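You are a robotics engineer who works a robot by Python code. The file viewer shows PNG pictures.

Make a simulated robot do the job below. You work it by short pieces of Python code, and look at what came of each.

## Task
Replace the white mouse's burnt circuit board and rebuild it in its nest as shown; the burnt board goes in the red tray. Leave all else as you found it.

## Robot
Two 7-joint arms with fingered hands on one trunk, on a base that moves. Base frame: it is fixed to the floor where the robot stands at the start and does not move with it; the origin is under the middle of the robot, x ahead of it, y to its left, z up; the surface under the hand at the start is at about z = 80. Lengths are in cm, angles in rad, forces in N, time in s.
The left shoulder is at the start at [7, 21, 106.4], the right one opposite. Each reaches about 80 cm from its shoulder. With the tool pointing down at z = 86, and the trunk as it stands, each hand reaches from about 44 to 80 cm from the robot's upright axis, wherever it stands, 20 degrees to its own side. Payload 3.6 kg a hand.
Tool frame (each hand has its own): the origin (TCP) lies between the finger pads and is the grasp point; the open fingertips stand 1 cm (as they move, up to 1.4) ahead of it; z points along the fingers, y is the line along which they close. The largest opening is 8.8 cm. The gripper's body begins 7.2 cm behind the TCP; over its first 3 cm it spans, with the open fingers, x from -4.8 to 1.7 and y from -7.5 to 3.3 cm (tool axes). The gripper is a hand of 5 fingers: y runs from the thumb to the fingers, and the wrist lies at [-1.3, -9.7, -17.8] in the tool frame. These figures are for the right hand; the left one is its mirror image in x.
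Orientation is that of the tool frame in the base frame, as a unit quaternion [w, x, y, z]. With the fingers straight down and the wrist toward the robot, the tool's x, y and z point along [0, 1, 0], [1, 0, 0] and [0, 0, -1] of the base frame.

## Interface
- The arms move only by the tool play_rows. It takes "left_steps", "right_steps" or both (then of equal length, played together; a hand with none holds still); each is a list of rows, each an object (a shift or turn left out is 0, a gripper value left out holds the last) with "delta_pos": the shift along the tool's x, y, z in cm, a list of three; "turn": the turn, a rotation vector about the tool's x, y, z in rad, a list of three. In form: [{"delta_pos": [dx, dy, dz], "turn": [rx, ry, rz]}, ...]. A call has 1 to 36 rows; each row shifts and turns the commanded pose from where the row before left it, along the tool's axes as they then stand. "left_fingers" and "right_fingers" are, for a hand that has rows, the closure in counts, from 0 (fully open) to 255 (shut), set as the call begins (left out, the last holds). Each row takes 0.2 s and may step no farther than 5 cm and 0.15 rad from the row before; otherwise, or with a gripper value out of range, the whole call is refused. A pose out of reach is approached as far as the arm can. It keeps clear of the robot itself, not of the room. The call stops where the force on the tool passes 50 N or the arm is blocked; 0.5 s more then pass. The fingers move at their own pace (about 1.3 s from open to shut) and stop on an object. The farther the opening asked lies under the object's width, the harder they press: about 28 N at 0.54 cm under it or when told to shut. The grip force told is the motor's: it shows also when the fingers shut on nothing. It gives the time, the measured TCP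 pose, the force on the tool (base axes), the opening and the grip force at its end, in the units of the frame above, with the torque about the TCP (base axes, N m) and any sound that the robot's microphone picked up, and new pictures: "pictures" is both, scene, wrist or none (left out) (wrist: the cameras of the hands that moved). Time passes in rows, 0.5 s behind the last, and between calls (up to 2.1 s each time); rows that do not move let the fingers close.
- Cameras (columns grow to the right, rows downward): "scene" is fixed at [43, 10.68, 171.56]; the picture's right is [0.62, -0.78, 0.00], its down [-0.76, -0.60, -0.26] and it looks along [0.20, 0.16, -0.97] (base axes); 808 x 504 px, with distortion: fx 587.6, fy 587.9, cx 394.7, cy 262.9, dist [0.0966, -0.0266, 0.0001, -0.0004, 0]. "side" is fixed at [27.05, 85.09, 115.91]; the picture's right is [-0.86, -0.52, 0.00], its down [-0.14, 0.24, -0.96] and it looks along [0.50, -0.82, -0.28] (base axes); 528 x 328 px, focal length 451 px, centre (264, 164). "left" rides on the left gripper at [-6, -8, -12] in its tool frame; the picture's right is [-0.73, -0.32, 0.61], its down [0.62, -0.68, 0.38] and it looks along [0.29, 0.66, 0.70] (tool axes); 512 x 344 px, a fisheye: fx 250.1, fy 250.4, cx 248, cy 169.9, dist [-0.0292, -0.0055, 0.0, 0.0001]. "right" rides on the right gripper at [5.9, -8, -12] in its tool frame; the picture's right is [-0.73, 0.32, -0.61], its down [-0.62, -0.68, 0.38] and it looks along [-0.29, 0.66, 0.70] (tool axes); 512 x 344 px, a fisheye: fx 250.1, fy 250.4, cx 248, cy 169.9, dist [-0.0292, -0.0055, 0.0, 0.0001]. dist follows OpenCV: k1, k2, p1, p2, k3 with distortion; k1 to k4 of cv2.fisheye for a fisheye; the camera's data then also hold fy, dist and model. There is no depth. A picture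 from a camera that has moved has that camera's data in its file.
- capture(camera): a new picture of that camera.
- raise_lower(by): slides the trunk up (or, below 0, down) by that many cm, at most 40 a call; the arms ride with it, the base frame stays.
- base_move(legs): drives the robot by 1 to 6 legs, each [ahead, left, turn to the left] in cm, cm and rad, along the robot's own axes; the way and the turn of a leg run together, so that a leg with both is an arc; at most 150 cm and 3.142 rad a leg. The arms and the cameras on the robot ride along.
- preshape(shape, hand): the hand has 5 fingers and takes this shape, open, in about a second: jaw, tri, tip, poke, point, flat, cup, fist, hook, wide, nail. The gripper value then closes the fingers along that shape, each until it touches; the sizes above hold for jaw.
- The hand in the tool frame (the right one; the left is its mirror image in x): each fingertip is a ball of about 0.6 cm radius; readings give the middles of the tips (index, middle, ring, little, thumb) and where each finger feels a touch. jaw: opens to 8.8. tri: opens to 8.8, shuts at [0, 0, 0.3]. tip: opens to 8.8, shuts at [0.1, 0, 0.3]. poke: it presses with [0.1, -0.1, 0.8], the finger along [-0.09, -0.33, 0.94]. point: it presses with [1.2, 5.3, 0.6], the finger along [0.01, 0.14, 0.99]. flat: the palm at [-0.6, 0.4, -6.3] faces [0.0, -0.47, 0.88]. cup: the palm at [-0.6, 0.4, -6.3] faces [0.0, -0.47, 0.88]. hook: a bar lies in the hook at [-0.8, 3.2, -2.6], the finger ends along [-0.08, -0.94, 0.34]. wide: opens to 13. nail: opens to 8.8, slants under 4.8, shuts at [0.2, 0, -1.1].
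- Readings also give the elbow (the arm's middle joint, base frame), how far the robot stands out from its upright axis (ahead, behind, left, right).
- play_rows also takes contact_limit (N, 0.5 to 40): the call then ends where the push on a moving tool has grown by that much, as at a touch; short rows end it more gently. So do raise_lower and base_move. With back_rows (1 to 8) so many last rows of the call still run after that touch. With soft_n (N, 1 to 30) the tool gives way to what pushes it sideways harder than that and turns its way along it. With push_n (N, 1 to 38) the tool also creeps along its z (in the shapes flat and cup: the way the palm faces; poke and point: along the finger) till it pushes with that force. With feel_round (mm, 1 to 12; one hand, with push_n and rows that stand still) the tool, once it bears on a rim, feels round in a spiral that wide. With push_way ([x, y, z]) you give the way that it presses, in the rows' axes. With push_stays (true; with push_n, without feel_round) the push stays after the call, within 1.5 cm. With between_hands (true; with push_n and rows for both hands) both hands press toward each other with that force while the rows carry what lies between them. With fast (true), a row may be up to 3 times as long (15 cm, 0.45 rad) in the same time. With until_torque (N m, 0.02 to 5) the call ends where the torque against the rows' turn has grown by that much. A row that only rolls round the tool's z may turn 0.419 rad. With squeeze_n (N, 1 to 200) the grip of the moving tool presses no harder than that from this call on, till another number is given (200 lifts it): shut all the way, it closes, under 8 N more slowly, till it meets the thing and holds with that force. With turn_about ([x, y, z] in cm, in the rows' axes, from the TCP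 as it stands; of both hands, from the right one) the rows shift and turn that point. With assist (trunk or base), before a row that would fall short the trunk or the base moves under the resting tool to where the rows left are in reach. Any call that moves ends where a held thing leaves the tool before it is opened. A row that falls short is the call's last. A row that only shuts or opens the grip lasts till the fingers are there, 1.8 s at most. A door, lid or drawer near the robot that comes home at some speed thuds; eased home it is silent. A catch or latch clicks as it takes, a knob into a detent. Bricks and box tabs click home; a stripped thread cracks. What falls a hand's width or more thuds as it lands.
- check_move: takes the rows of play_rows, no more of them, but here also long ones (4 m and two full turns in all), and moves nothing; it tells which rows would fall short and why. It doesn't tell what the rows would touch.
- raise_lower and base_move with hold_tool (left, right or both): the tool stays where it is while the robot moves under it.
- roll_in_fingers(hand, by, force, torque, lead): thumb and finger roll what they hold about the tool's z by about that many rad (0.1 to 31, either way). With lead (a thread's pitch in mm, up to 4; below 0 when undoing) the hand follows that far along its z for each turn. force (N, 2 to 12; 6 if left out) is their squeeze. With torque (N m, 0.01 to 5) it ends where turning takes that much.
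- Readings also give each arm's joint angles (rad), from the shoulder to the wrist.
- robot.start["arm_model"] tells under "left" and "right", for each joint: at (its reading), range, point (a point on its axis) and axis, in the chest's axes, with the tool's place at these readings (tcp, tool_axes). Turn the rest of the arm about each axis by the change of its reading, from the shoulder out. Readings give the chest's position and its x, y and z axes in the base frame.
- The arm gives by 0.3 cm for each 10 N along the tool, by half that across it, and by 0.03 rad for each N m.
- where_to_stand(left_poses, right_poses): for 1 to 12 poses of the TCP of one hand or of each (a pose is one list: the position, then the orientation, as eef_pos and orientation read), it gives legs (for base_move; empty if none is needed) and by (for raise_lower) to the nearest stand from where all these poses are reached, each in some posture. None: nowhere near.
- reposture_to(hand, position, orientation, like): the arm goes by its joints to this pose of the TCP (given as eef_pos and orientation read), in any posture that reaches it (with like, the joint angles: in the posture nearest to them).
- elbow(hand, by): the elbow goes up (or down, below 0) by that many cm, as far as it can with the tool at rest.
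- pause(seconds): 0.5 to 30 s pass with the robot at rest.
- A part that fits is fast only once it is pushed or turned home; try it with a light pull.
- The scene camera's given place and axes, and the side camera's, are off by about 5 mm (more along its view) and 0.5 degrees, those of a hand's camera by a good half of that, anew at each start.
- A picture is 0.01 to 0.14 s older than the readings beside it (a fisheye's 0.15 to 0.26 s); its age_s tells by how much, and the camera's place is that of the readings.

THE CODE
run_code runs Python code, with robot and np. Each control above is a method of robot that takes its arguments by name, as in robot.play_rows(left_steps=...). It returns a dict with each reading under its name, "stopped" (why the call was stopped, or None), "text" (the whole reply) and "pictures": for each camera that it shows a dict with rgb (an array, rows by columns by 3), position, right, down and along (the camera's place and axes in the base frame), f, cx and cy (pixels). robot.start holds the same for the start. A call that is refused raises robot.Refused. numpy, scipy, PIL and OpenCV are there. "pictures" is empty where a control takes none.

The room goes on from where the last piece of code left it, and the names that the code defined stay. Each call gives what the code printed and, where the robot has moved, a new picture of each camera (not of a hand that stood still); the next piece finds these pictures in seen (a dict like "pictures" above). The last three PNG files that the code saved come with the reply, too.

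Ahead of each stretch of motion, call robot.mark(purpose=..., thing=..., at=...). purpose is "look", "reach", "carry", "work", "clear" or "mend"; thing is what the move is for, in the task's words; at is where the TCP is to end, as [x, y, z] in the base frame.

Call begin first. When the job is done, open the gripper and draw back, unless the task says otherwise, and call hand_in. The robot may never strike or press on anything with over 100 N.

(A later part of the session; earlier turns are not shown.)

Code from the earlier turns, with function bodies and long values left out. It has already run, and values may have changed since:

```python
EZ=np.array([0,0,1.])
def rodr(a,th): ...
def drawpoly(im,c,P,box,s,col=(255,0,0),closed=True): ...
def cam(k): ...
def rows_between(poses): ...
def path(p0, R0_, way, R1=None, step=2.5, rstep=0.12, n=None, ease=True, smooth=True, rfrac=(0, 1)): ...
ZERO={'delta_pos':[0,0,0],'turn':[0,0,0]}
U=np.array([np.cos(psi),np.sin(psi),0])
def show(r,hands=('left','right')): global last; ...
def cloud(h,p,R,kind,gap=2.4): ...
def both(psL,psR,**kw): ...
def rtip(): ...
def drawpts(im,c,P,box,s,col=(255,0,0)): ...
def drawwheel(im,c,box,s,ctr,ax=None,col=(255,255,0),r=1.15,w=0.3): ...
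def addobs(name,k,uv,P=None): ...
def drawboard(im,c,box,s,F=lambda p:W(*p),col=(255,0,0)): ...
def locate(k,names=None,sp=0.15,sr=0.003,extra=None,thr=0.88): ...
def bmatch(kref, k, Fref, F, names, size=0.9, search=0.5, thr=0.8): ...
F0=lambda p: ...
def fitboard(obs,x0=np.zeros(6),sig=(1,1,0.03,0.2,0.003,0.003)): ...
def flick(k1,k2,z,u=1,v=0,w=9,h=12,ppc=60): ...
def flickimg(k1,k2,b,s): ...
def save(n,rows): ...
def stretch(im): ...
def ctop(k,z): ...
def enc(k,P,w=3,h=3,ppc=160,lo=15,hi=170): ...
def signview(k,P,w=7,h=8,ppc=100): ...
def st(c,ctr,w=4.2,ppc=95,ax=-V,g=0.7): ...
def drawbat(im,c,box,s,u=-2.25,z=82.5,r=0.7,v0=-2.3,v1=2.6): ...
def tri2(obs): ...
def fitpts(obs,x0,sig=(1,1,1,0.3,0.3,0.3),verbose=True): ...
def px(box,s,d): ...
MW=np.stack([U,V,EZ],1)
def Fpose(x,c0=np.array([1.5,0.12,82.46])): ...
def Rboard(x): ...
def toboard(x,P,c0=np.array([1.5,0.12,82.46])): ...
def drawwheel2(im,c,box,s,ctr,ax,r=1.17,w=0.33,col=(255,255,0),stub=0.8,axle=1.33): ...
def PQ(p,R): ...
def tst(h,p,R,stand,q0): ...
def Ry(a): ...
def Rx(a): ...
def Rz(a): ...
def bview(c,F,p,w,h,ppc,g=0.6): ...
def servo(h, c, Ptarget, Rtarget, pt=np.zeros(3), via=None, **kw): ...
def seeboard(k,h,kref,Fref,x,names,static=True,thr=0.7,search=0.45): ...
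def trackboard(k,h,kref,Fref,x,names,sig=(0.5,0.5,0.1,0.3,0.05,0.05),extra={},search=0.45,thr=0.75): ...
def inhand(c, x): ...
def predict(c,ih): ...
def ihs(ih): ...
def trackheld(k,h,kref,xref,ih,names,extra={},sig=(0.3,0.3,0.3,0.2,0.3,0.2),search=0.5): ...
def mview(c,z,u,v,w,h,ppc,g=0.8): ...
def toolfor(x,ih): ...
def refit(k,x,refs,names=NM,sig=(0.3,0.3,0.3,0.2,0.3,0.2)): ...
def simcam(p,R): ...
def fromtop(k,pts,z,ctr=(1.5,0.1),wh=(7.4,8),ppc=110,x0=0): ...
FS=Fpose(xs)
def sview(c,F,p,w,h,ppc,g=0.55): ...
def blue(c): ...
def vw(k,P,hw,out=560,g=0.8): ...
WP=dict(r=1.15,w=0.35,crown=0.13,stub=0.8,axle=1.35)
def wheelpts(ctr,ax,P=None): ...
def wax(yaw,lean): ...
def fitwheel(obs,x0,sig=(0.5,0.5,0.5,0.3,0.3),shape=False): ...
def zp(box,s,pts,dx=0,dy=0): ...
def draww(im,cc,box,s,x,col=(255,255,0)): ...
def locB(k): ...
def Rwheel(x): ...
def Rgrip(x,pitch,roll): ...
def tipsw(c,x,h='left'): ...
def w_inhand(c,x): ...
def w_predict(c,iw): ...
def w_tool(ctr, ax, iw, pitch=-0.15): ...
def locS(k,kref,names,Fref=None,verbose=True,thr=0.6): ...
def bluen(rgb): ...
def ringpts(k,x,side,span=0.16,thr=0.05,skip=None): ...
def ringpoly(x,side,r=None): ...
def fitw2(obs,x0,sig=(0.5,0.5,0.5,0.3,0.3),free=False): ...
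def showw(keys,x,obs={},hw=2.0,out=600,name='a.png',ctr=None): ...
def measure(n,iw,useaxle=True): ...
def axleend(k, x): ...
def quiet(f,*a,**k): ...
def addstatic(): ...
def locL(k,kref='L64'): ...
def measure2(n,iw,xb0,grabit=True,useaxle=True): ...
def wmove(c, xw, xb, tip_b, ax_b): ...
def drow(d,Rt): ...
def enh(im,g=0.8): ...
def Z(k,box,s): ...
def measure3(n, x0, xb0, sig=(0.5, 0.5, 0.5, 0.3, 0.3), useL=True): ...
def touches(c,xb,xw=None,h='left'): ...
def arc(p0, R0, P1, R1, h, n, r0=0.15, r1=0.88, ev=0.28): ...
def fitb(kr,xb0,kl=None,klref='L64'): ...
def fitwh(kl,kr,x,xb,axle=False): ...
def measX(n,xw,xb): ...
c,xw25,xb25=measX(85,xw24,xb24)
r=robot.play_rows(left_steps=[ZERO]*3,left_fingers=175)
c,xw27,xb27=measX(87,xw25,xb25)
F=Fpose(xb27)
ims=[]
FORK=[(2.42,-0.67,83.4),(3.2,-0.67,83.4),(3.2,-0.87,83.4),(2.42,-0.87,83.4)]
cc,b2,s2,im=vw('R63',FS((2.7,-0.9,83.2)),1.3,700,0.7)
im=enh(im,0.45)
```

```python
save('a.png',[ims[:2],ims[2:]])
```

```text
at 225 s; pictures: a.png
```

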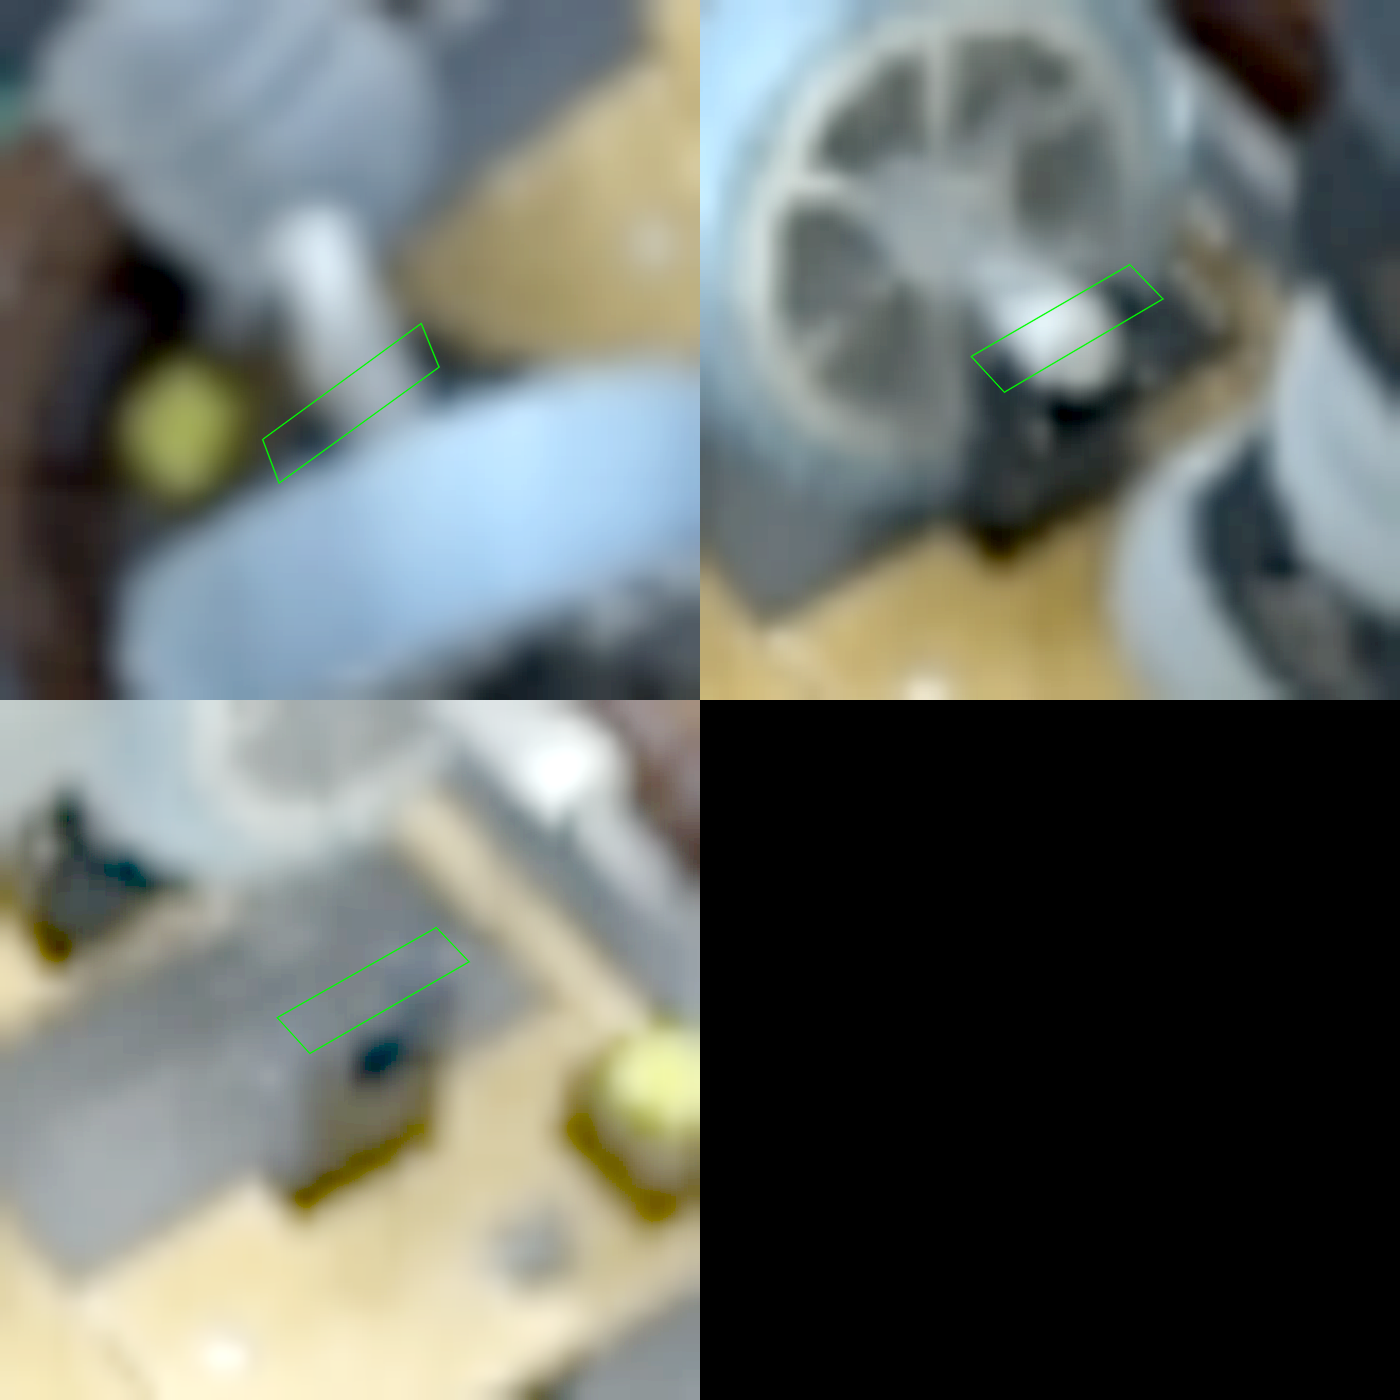

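```python
Pe,res=tri2([(cam('L87'),(230+312/17.5-.5,190+235/17.5-.5)),(cam('R87'),(83+378/17.5-.5,162+348/17.5-.5))])
print(toboard(xb27,Pe).round(2),res)
Pe2=toboard(xb27,Pe); tip=np.array([2.82,0.83,83.18]); s=(-0.77-tip[1])/(Pe2[1]-tip[1]); print('at fork',(tip+s*(Pe2-tip)).round(2))
```

```text
[ 2.49 -1.16 83.85] [0.16, 0.16]
at fork [ 2.55 -0.77 83.71]
at 225 s; pictures: none, as the robot has not moved
```

```python
R1=rodr(EZ,-0.03)@rodr(U,-0.07)@c['Rt']; ti=np.array(last['left_fingertips'][0])
F=Fpose(xb27)
def viaI(pts,R): return [F(p)-R@ti for p in pts]
way=viaI([(2.3,-2.2,83.8),(1.75,-1.9,84.2),(1.7,-1.48,84.25)],R1)
ps=path(c['tcp'],c['Rt'],way,R1,n=6,rfrac=(0.1,0.8))
ps2=path(ps[-1][0],R1,viaI([(2.22,-1.45,84.12)],R1),R1,n=4,ease=False)
for p_,R_ in ps+ps2[1:]:
    q=toboard(xb27,p_+R_@ti); print(q.round(2),np.linalg.norm(q-Pe2).round(2))
robot.mark(purpose='mend',thing='scroll wheel',at=[float(a) for a in ps2[-1][0]])
r=robot.play_rows(left_steps=rows_between(ps+ps2[1:]),contact_limit=3); show(r,('left',))
c,xw28,xb28=measX(88,xw25,xb27)
```

```text
[ 2.71 -1.94 83.38] 0.93
[ 2.58 -2.03 83.48] 0.94
[ 2.36 -2.12 83.68] 0.98
[ 2.08 -2.06 83.92] 0.99
[ 1.83 -1.9  84.13] 1.03
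[ 1.72 -1.66 84.23] 0.99
[ 1.7  -1.48 84.25] 0.94
[ 1.83 -1.47 84.22] 0.82
[ 1.96 -1.47 84.18] 0.7
[ 2.09 -1.46 84.15] 0.58
[ 2.22 -1.45 84.12] 0.48
t 227.6 stopped: None
  left [58.09, 19.33, 84.46] M [ 2.09  0.26 84.46] [0.033, 0.997, 0.063, 0.001] F [0.1, -0.3, -0.1] T [-0.02, 0.03, -0.03] gap 2.98 grip 0.1 q [1.655, 1.012, -2.136, 2.262, 1.159, -0.459, 0.162]
L88 6 med 0.09 corr [ 0.067  0.111 -0.109  0.001  0.    -0.001] sd [0.01 0.01 0.03] tcp M [ 2.17  0.36 84.35]
R88 18 med 0.10 corr [-0.043  0.034 -0.151 -0.001  0.001 -0.002] sd [0.01 0.01 0.03] tcp M [ 6.32 -8.48 85.26]
board [-0.015 -0.017 -0.007  0.003 -0.007 -0.013] sd [0.008 0.011 0.013 0.004 0.006 0.007] res 0.58 {'R88': ['RL', 'RR', 'sR', 'pRL', 'sL', 'dpi'], 'L88': ['pRL', 'RL', 'sL']}
wheel [2.84e+00 8.00e-02 8.32e+01] axis [-0.006  0.99  -0.138] tip [ 2.84  0.84 83.09] end [ 2.85 -1.18 83.38]
tips [[2.19, -1.54, 84.24], [2.32, 2.51, 84.08]]
0 tip [-0.02, 1.9, 0.22] touch None 
4 tip [0.12, -2.16, 0.14] touch None
at 228 s; pictures: scene, left, side, a.png
```

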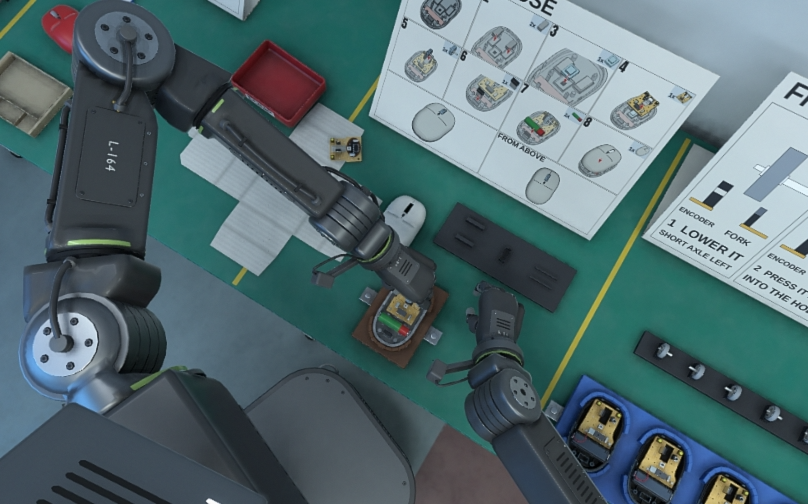

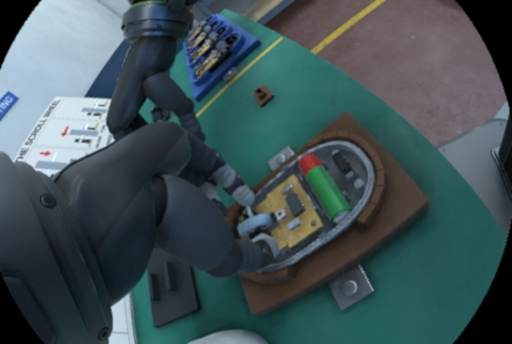

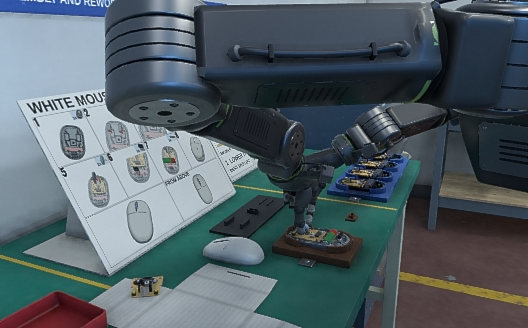

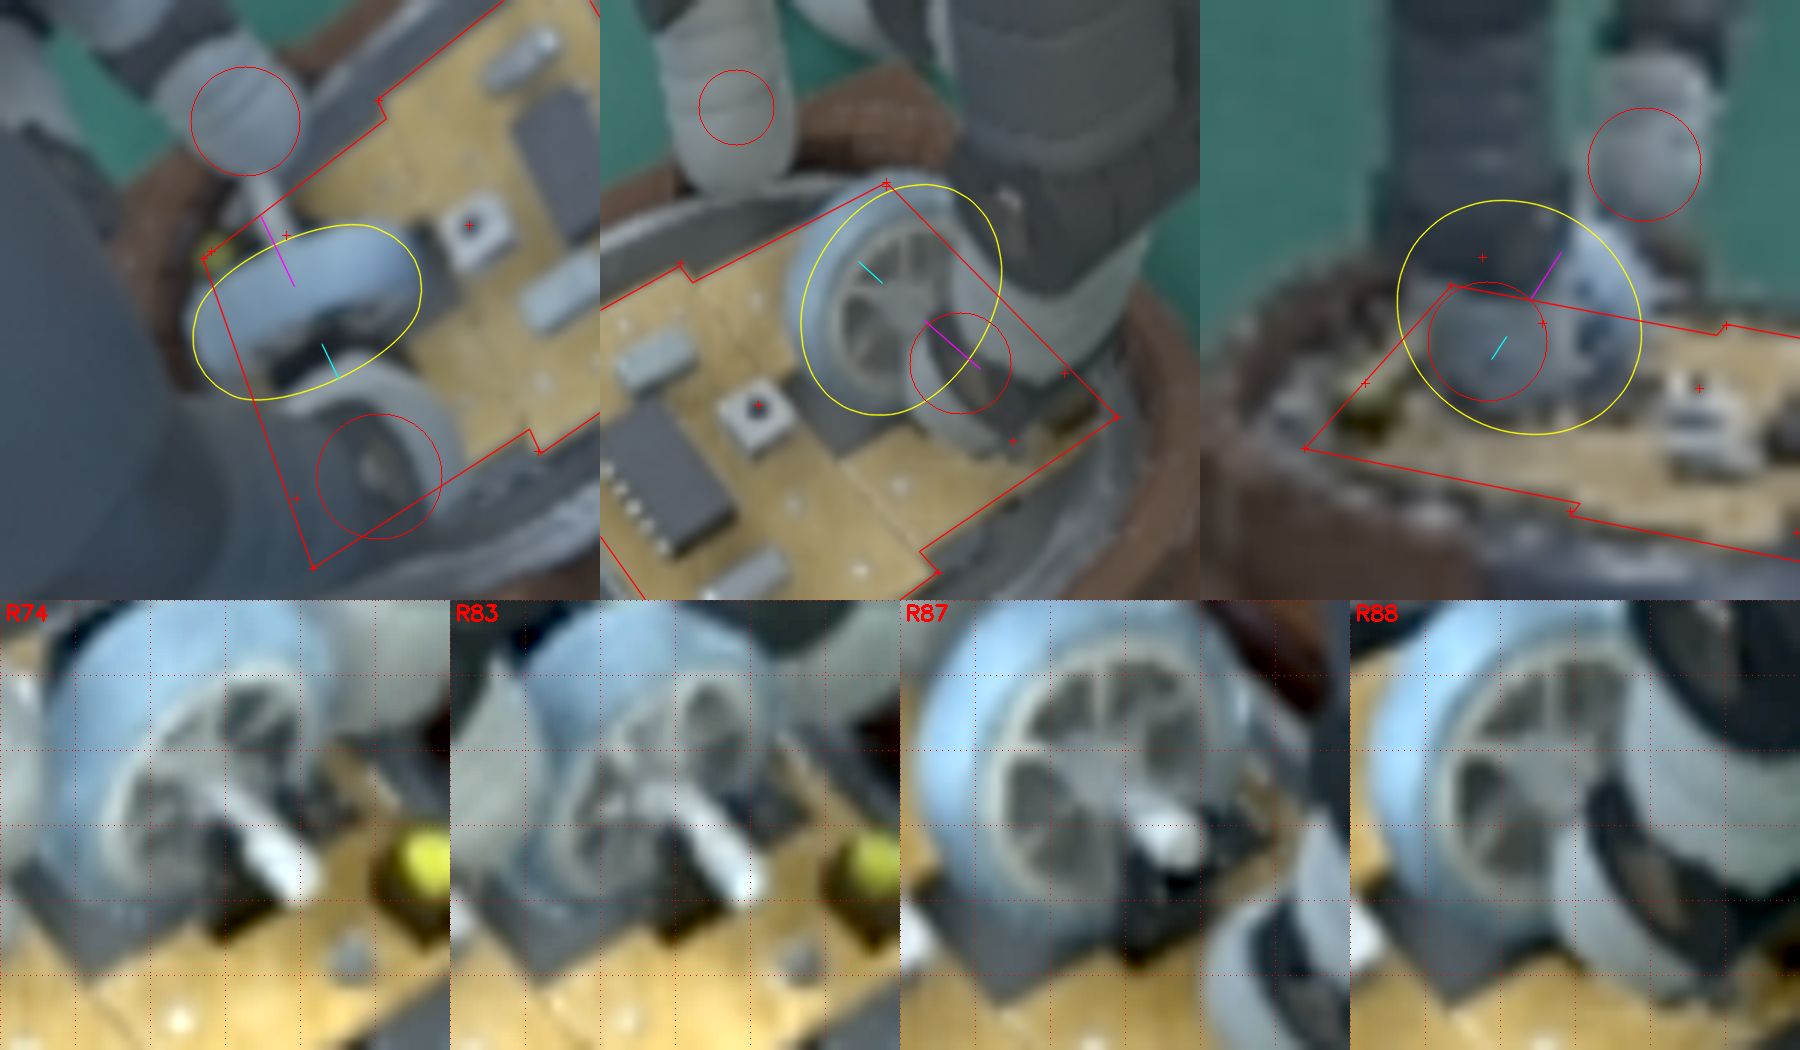

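```python
F=Fpose(xb27); a_=F((2.82,0.83,83.18))-F((2.52,-1.16,83.78)); a_/=np.linalg.norm(a_)
x=np.r_[F((2.82,0.83,83.18))-0.77*a_,np.arctan2(-a_[0],a_[1]),np.arcsin(a_[2])]
WP['axle']=1.27
for it in range(4):
    obs={'R87':dict(ringR=ringpts('R87',x,-1),axle=np.array((83+378/17.5-.5,162+348/17.5-.5))),'L87':dict(ringL=ringpts('L87',x,1))}
    x=quiet(fitw2,obs,x)
ax=wax(x[3],x[4]); print('wheel',toboard(xb27,x[:3]).round(2),'axis',(MW.T@Rboard(xb27).T@ax).round(3),'tip',toboard(xb27,x[:3]+0.77*ax).round(2),'end',toboard(xb27,x[:3]-1.27*ax).round(2),'fork',toboard(xb27,x[:3]-0.88*ax).round(2))
xw27=x; quiet(showw,['L87','R87','L88'],x,obs)
```

```text
wheel [2.690e+00 7.000e-02 8.341e+01] axis [ 0.156  0.929 -0.336] tip [ 2.81  0.78 83.15] end [ 2.5  -1.11 83.83] fork [ 2.56 -0.75 83.7 ]
at 228 s; pictures: a.png
```

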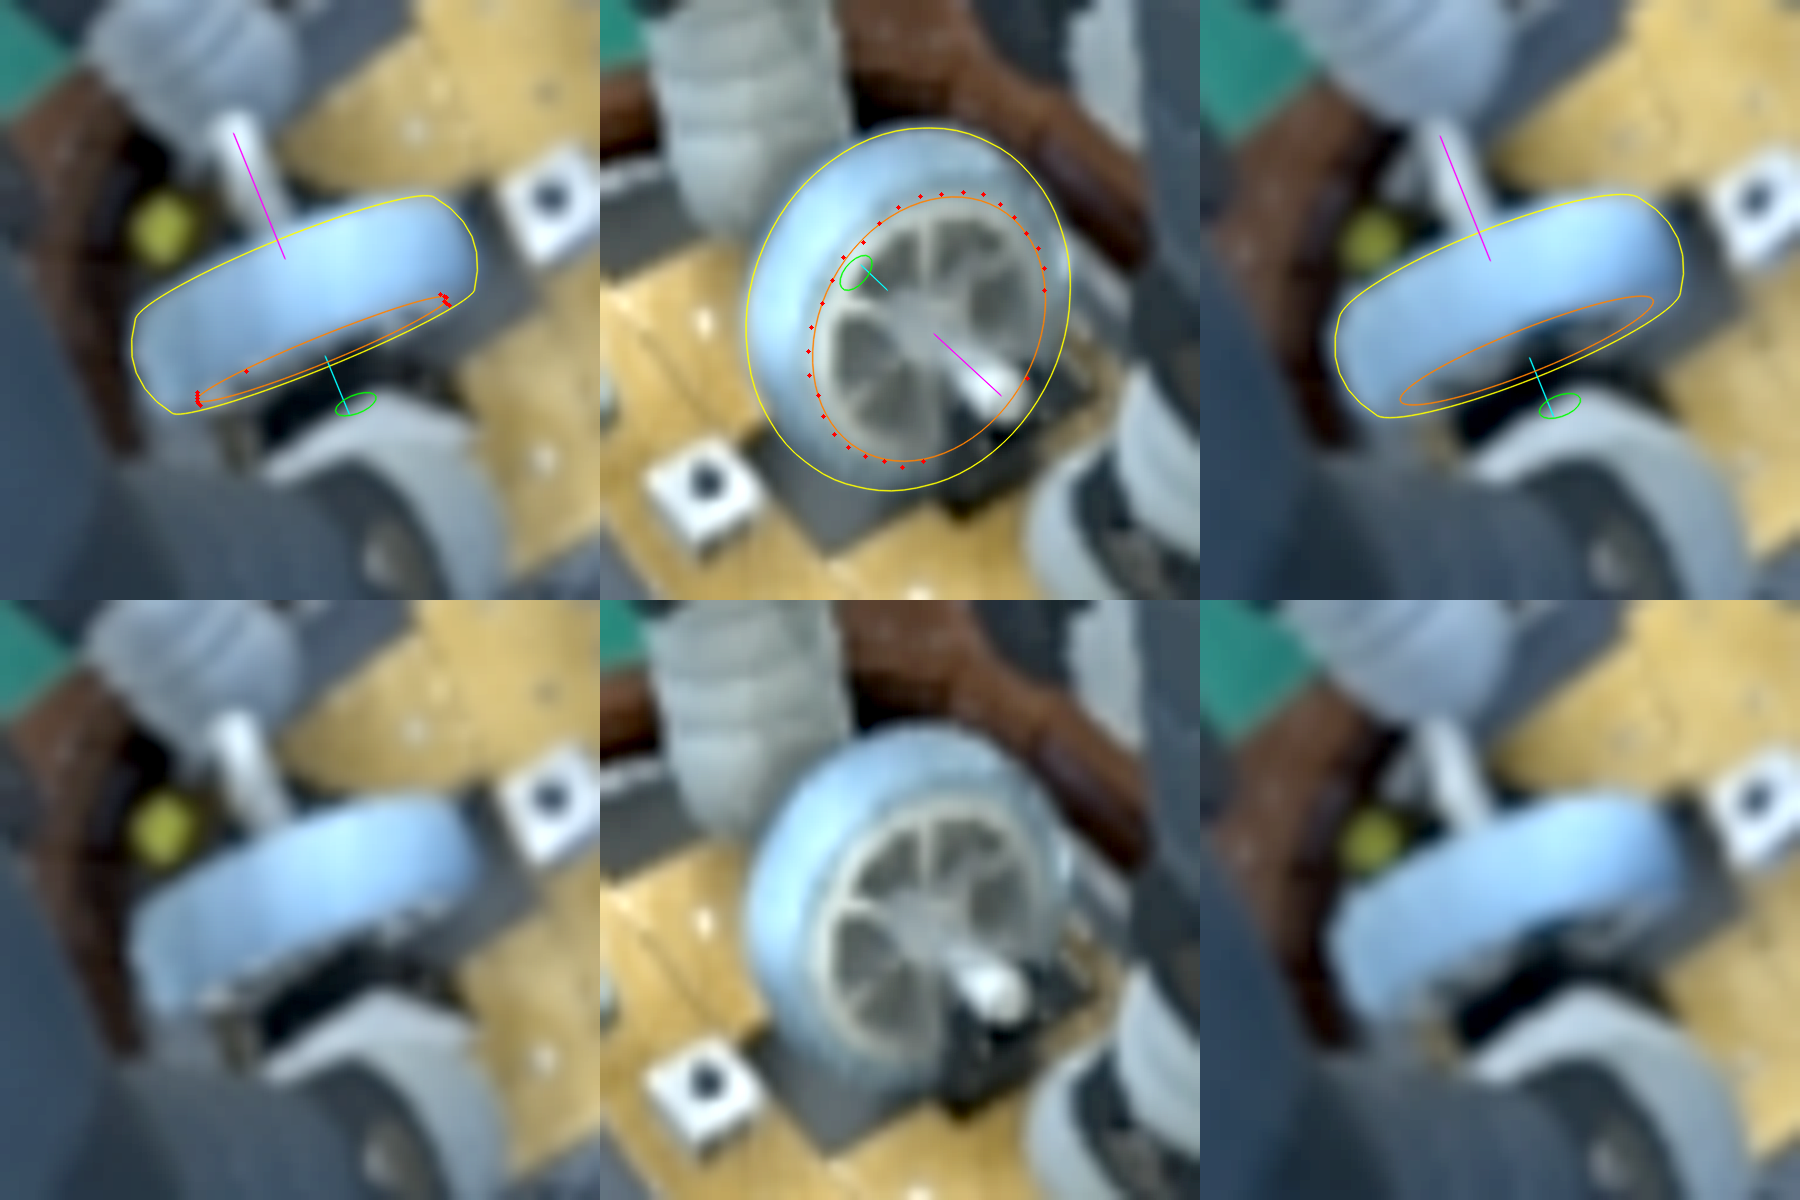

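```python
F=Fpose(xb28); ti=np.array(last['left_fingertips'][0]); R1=c['Rt']
ps=path(c['tcp'],R1,viaI([(1.72,-1.52,84.12),(1.68,-1.25,83.97)],R1),R1,n=3)
ps2=path(ps[-1][0],R1,viaI([(2.22,-1.28,83.97)],R1),R1,n=4,ease=False)
robot.mark(purpose='mend',thing='scroll wheel',at=[float(a) for a in ps2[-1][0]])
r=robot.play_rows(left_steps=rows_between(ps+ps2[1:]),contact_limit=3); show(r,('left',))
c,xw29,xb29=measX(89,xw25,xb28)
```

```text
t 229.4 stopped: None
  left [58.23, 19.76, 84.01] M [ 2.28  0.67 84.01] [0.033, 0.997, 0.063, 0.001] F [-0.5, 0.5, 0.4] T [-0.03, 0.01, 0.0] gap 2.95 grip 0.2 q [1.648, 1.019, -2.142, 2.258, 1.159, -0.452, 0.147]
L89 6 med 0.18 corr [-0.076  0.016 -0.043 -0.    -0.    -0.001] sd [0.01 0.01 0.03] tcp M [ 2.2   0.7  83.97]
R89 18 med 0.11 corr [-0.045  0.039 -0.155 -0.001  0.001 -0.002] sd [0.01 0.01 0.03] tcp M [ 6.32 -8.47 85.26]
board [ 0.008 -0.004 -0.028 -0.001 -0.006 -0.01 ] sd [0.008 0.01  0.012 0.003 0.006 0.006] res 0.81 {'R89': ['bR', 'RL', 'RR', 'sR', 'pRL', 'sL', 'dpi'], 'L89': ['pRL', 'RL', 'sL']}
wheel [ 2.770e+00 -8.000e-02  8.315e+01] axis [ 0.031  0.999 -0.042] tip [ 2.8   0.69 83.11] end [ 2.73 -1.35 83.2 ]
tips [[2.2, -1.27, 83.77], [2.31, 2.84, 83.72]]
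0 tip [-0.02, 1.95, 0.34] touch None 
4 tip [0.12, -2.16, 0.14] touch None
at 229 s; pictures: scene, left, side, a.png
```

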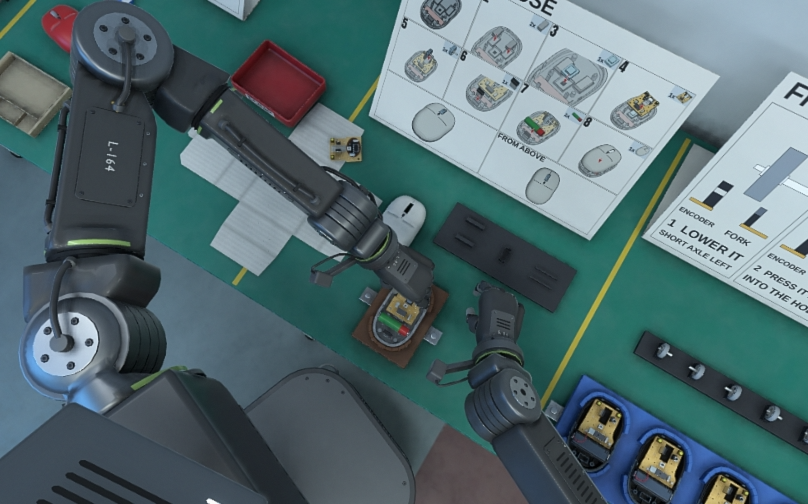

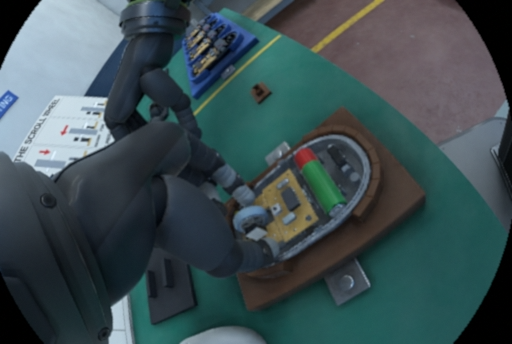

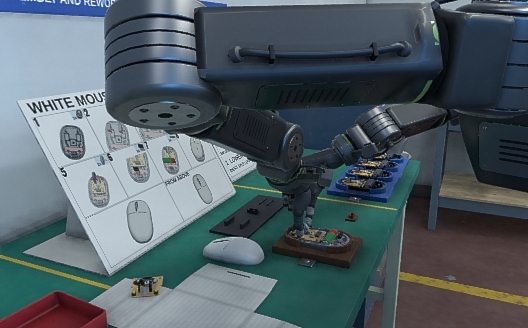

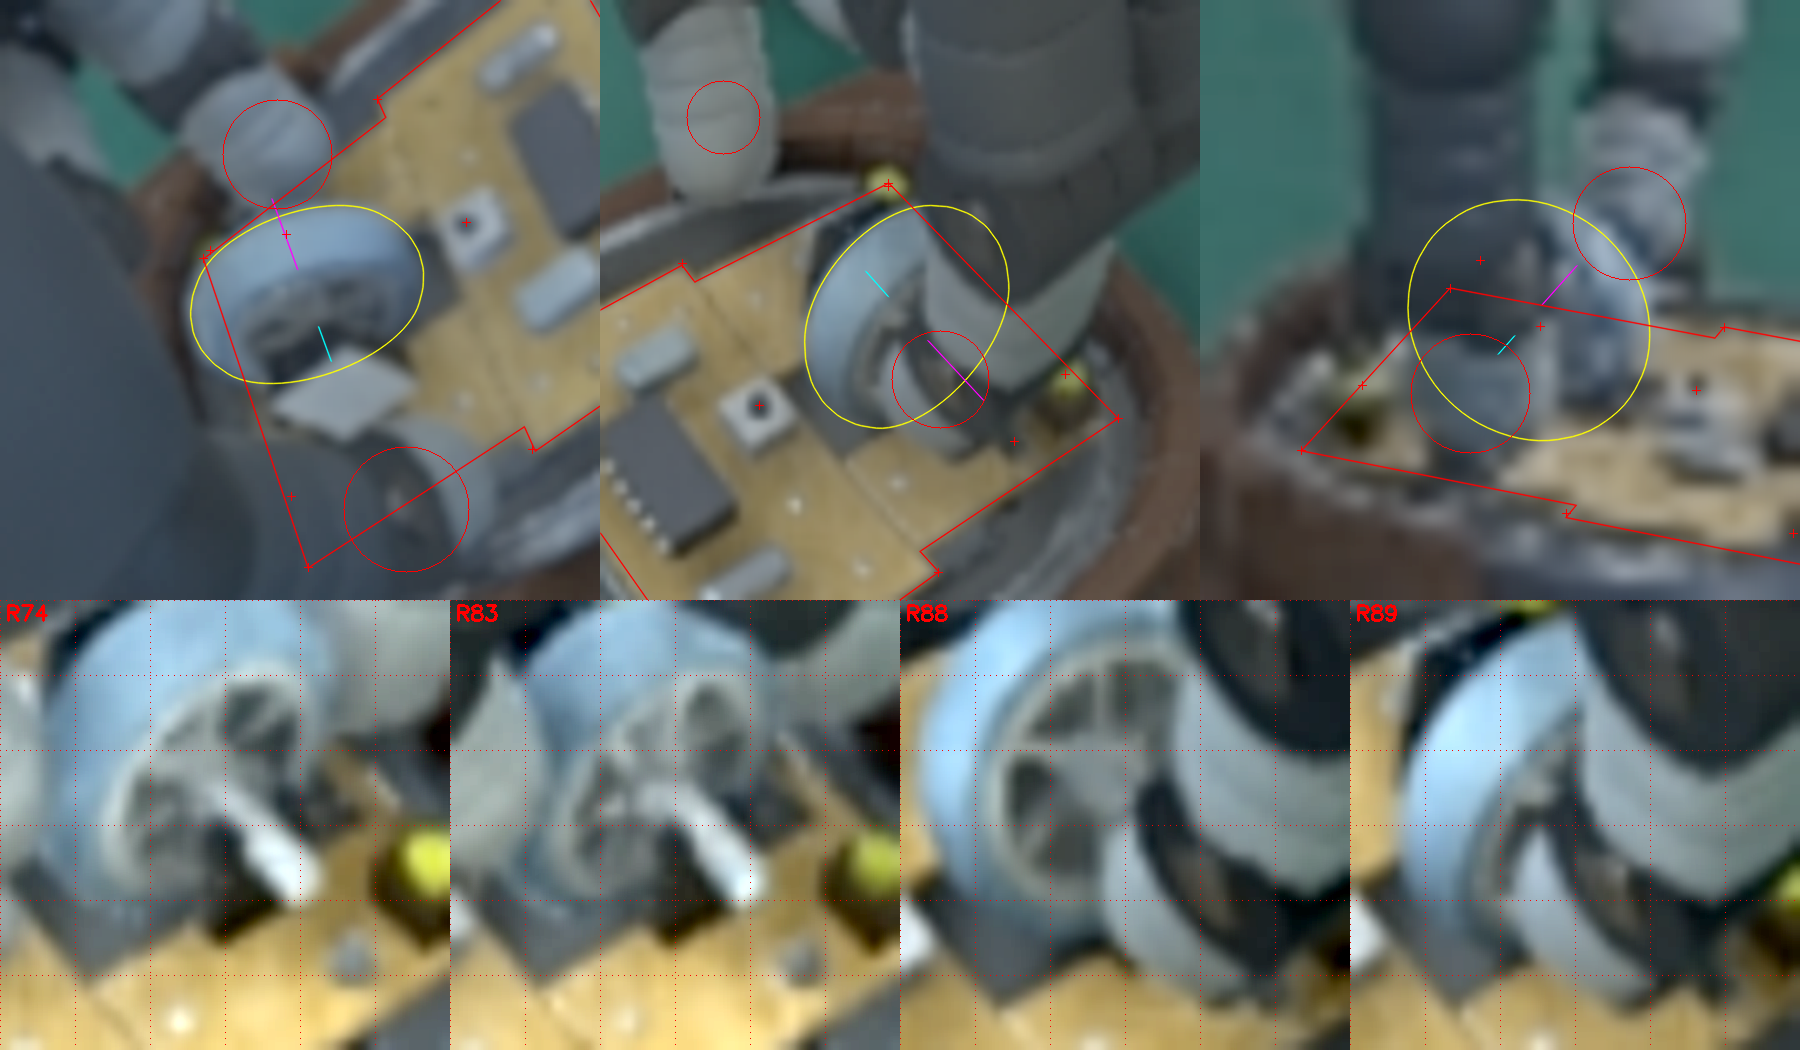

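```python
F=Fpose(xb29); ti=np.array(last['left_fingertips'][0]); R1=c['Rt']
ps=path(c['tcp'],R1,viaI([(2.05,-1.35,83.98),(2.15,-2.15,83.95),(2.72,-2.2,83.8),(2.74,-2.17,83.55)],R1),R1,n=7)
robot.mark(purpose='reach',thing='scroll wheel',at=[float(a) for a in ps[-1][0]])
r=robot.play_rows(left_steps=rows_between(ps),contact_limit=3); show(r,('left',))
c,xw30,xb30=measX(90,xw29,xb29)
xw30,obs=fitwh('L90','R90',xw30,xb30,axle=True)
```

```text
t 231.5 stopped: None
  left [58.83, 18.79, 83.88] M [ 2.76 -0.36 83.88] [0.033, 0.997, 0.063, 0.001] F [0.6, -0.7, -0.3] T [0.03, 0.01, -0.01] gap 2.95 grip 0.1 q [1.639, 0.984, -2.128, 2.227, 1.168, -0.449, 0.157]
L90 6 med 0.19 corr [ 0.03   0.146 -0.007  0.    -0.001 -0.001] sd [0.01 0.01 0.03] tcp M [ 2.8  -0.22 83.87]
R90 19 med 0.10 corr [-0.047  0.038 -0.15  -0.001  0.001 -0.002] sd [0.01 0.01 0.03] tcp M [ 6.32 -8.47 85.26]
board [ 0.003  0.044 -0.019  0.    -0.002 -0.014] sd [0.008 0.01  0.013 0.004 0.006 0.007] res 0.56 {'R90': ['RL', 'RR', 'sR', 'pRL', 'sL', 'dpi'], 'L90': ['pRL', 'RL', 'sL']}
wheel [ 2.79 -0.1  83.07] axis [ 0.023  0.977 -0.211] tip [ 2.81  0.65 82.9 ] end [ 2.76 -1.34 83.34]
tips [[2.81, -2.24, 83.66], [2.93, 1.88, 83.59]]
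0 tip [-0.02, 1.95, 0.34] touch None 
4 tip [0.12, -2.16, 0.14] touch None 
wheel [ 2.79 -0.11 83.06] axis [ 0.029  0.976 -0.218] tip [ 2.81  0.64 82.89] end [ 2.75 -1.35 83.34]
at 232 s; pictures: scene, left, side, a.png
```

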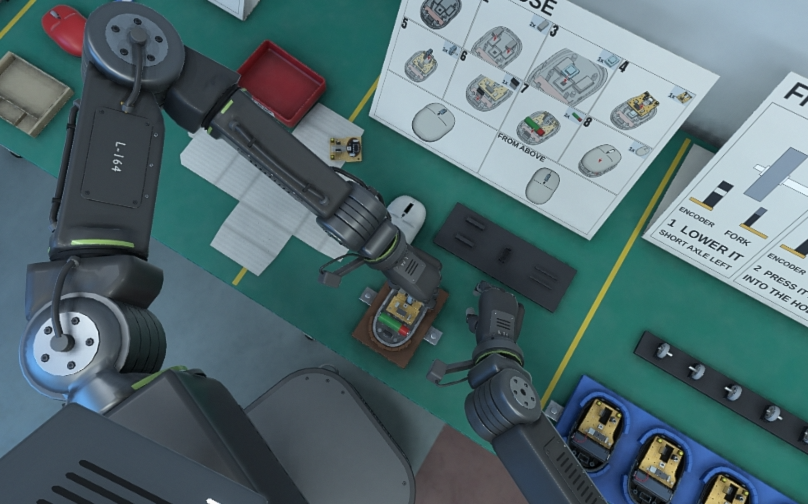

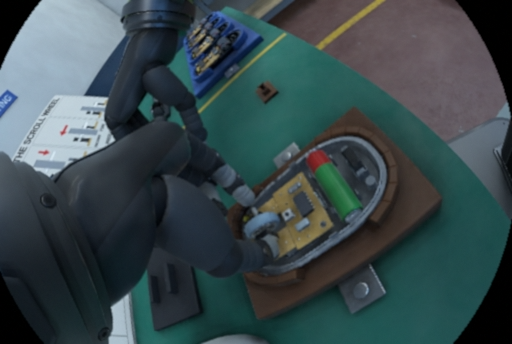

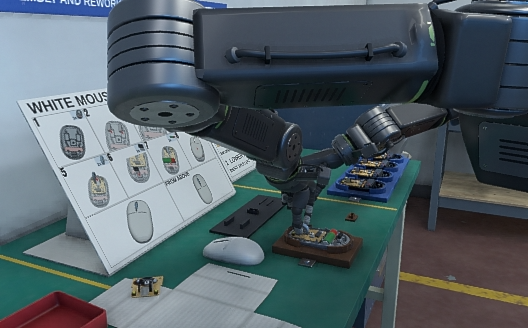

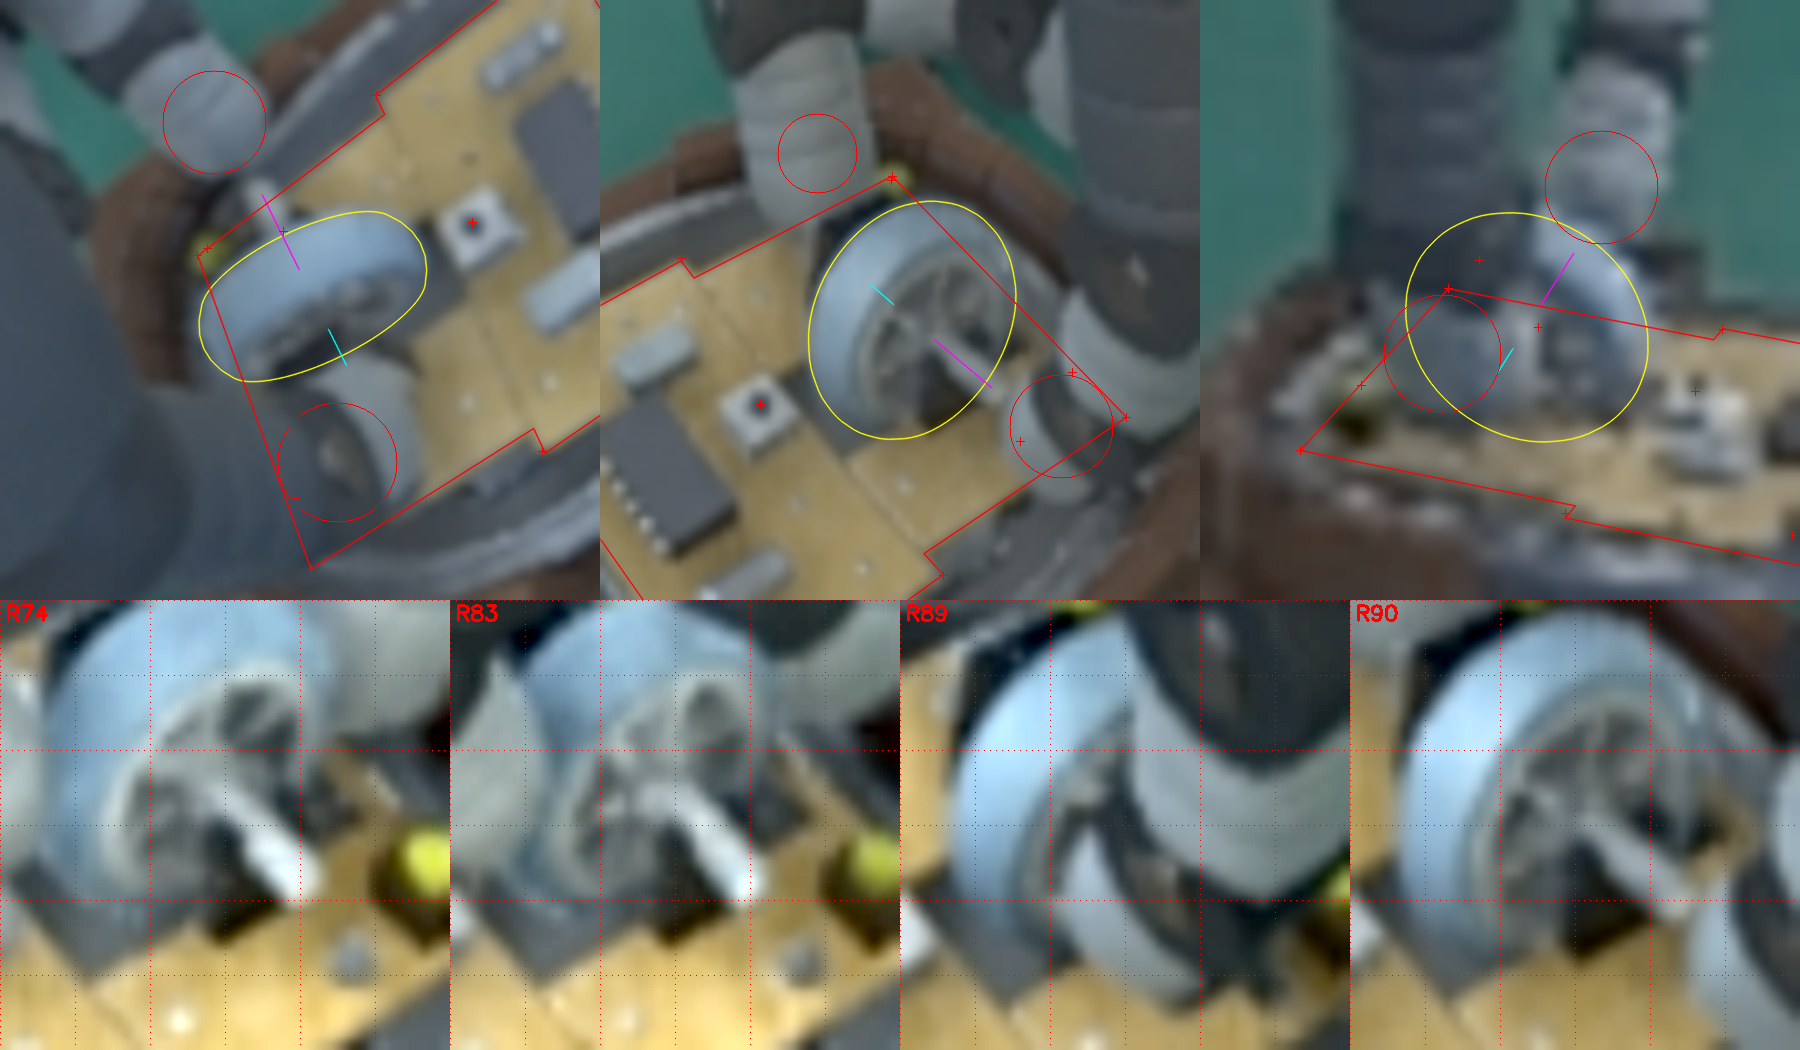

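```python
F=Fpose(xb30); ti=np.array(last['left_fingertips'][0]); R1=c['Rt']
ps=path(c['tcp'],R1,viaI([(2.79,-2.15,84.15),(2.76,-1.66,84.12)],R1),R1,n=4)
robot.mark(purpose='mend',thing='scroll wheel',at=[float(a) for a in ps[-1][0]])
r=robot.play_rows(left_steps=rows_between(ps),contact_limit=3); show(r,('left',))
c,xw31,xb31=measX(91,xw30,xb30)
```

```text
t 232.7 stopped: None
  left [58.67, 19.52, 84.34] M [ 2.68  0.38 84.34] [0.034, 0.997, 0.063, 0.001] F [0.0, -0.4, -0.2] T [0.0, 0.0, 0.0] gap 2.95 grip 0.0 q [1.655, 1.009, -2.133, 2.244, 1.189, -0.454, 0.133]
L91 6 med 0.19 corr [ 0.096 -0.186 -0.024  0.001 -0.001  0.   ] sd [0.01 0.01 0.03] tcp M [ 2.76  0.18 84.32]
R91 19 med 0.10 corr [-0.047  0.037 -0.15  -0.001  0.001 -0.002] sd [0.01 0.01 0.03] tcp M [ 6.32 -8.48 85.26]
board [-0.003  0.033 -0.031 -0.005 -0.003 -0.011] sd [0.008 0.01  0.013 0.003 0.006 0.006] res 0.79 {'R91': ['RL', 'RR', 'sR', 'pFR', 'pRL', 'sL', 'dpi'], 'L91': ['pRL', 'RL', 'sL']}
wheel [ 2.8  -0.13 83.06] axis [ 0.04   0.969 -0.245] tip [ 2.83  0.62 82.87] end [ 2.75 -1.36 83.37]
tips [[2.78, -1.82, 84.12], [2.87, 2.3, 84.05]]
0 tip [-0.02, 1.95, 0.34] touch None 
4 tip [0.12, -2.16, 0.14] touch None
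at 233 s; pictures: scene, left, side, a.png
```

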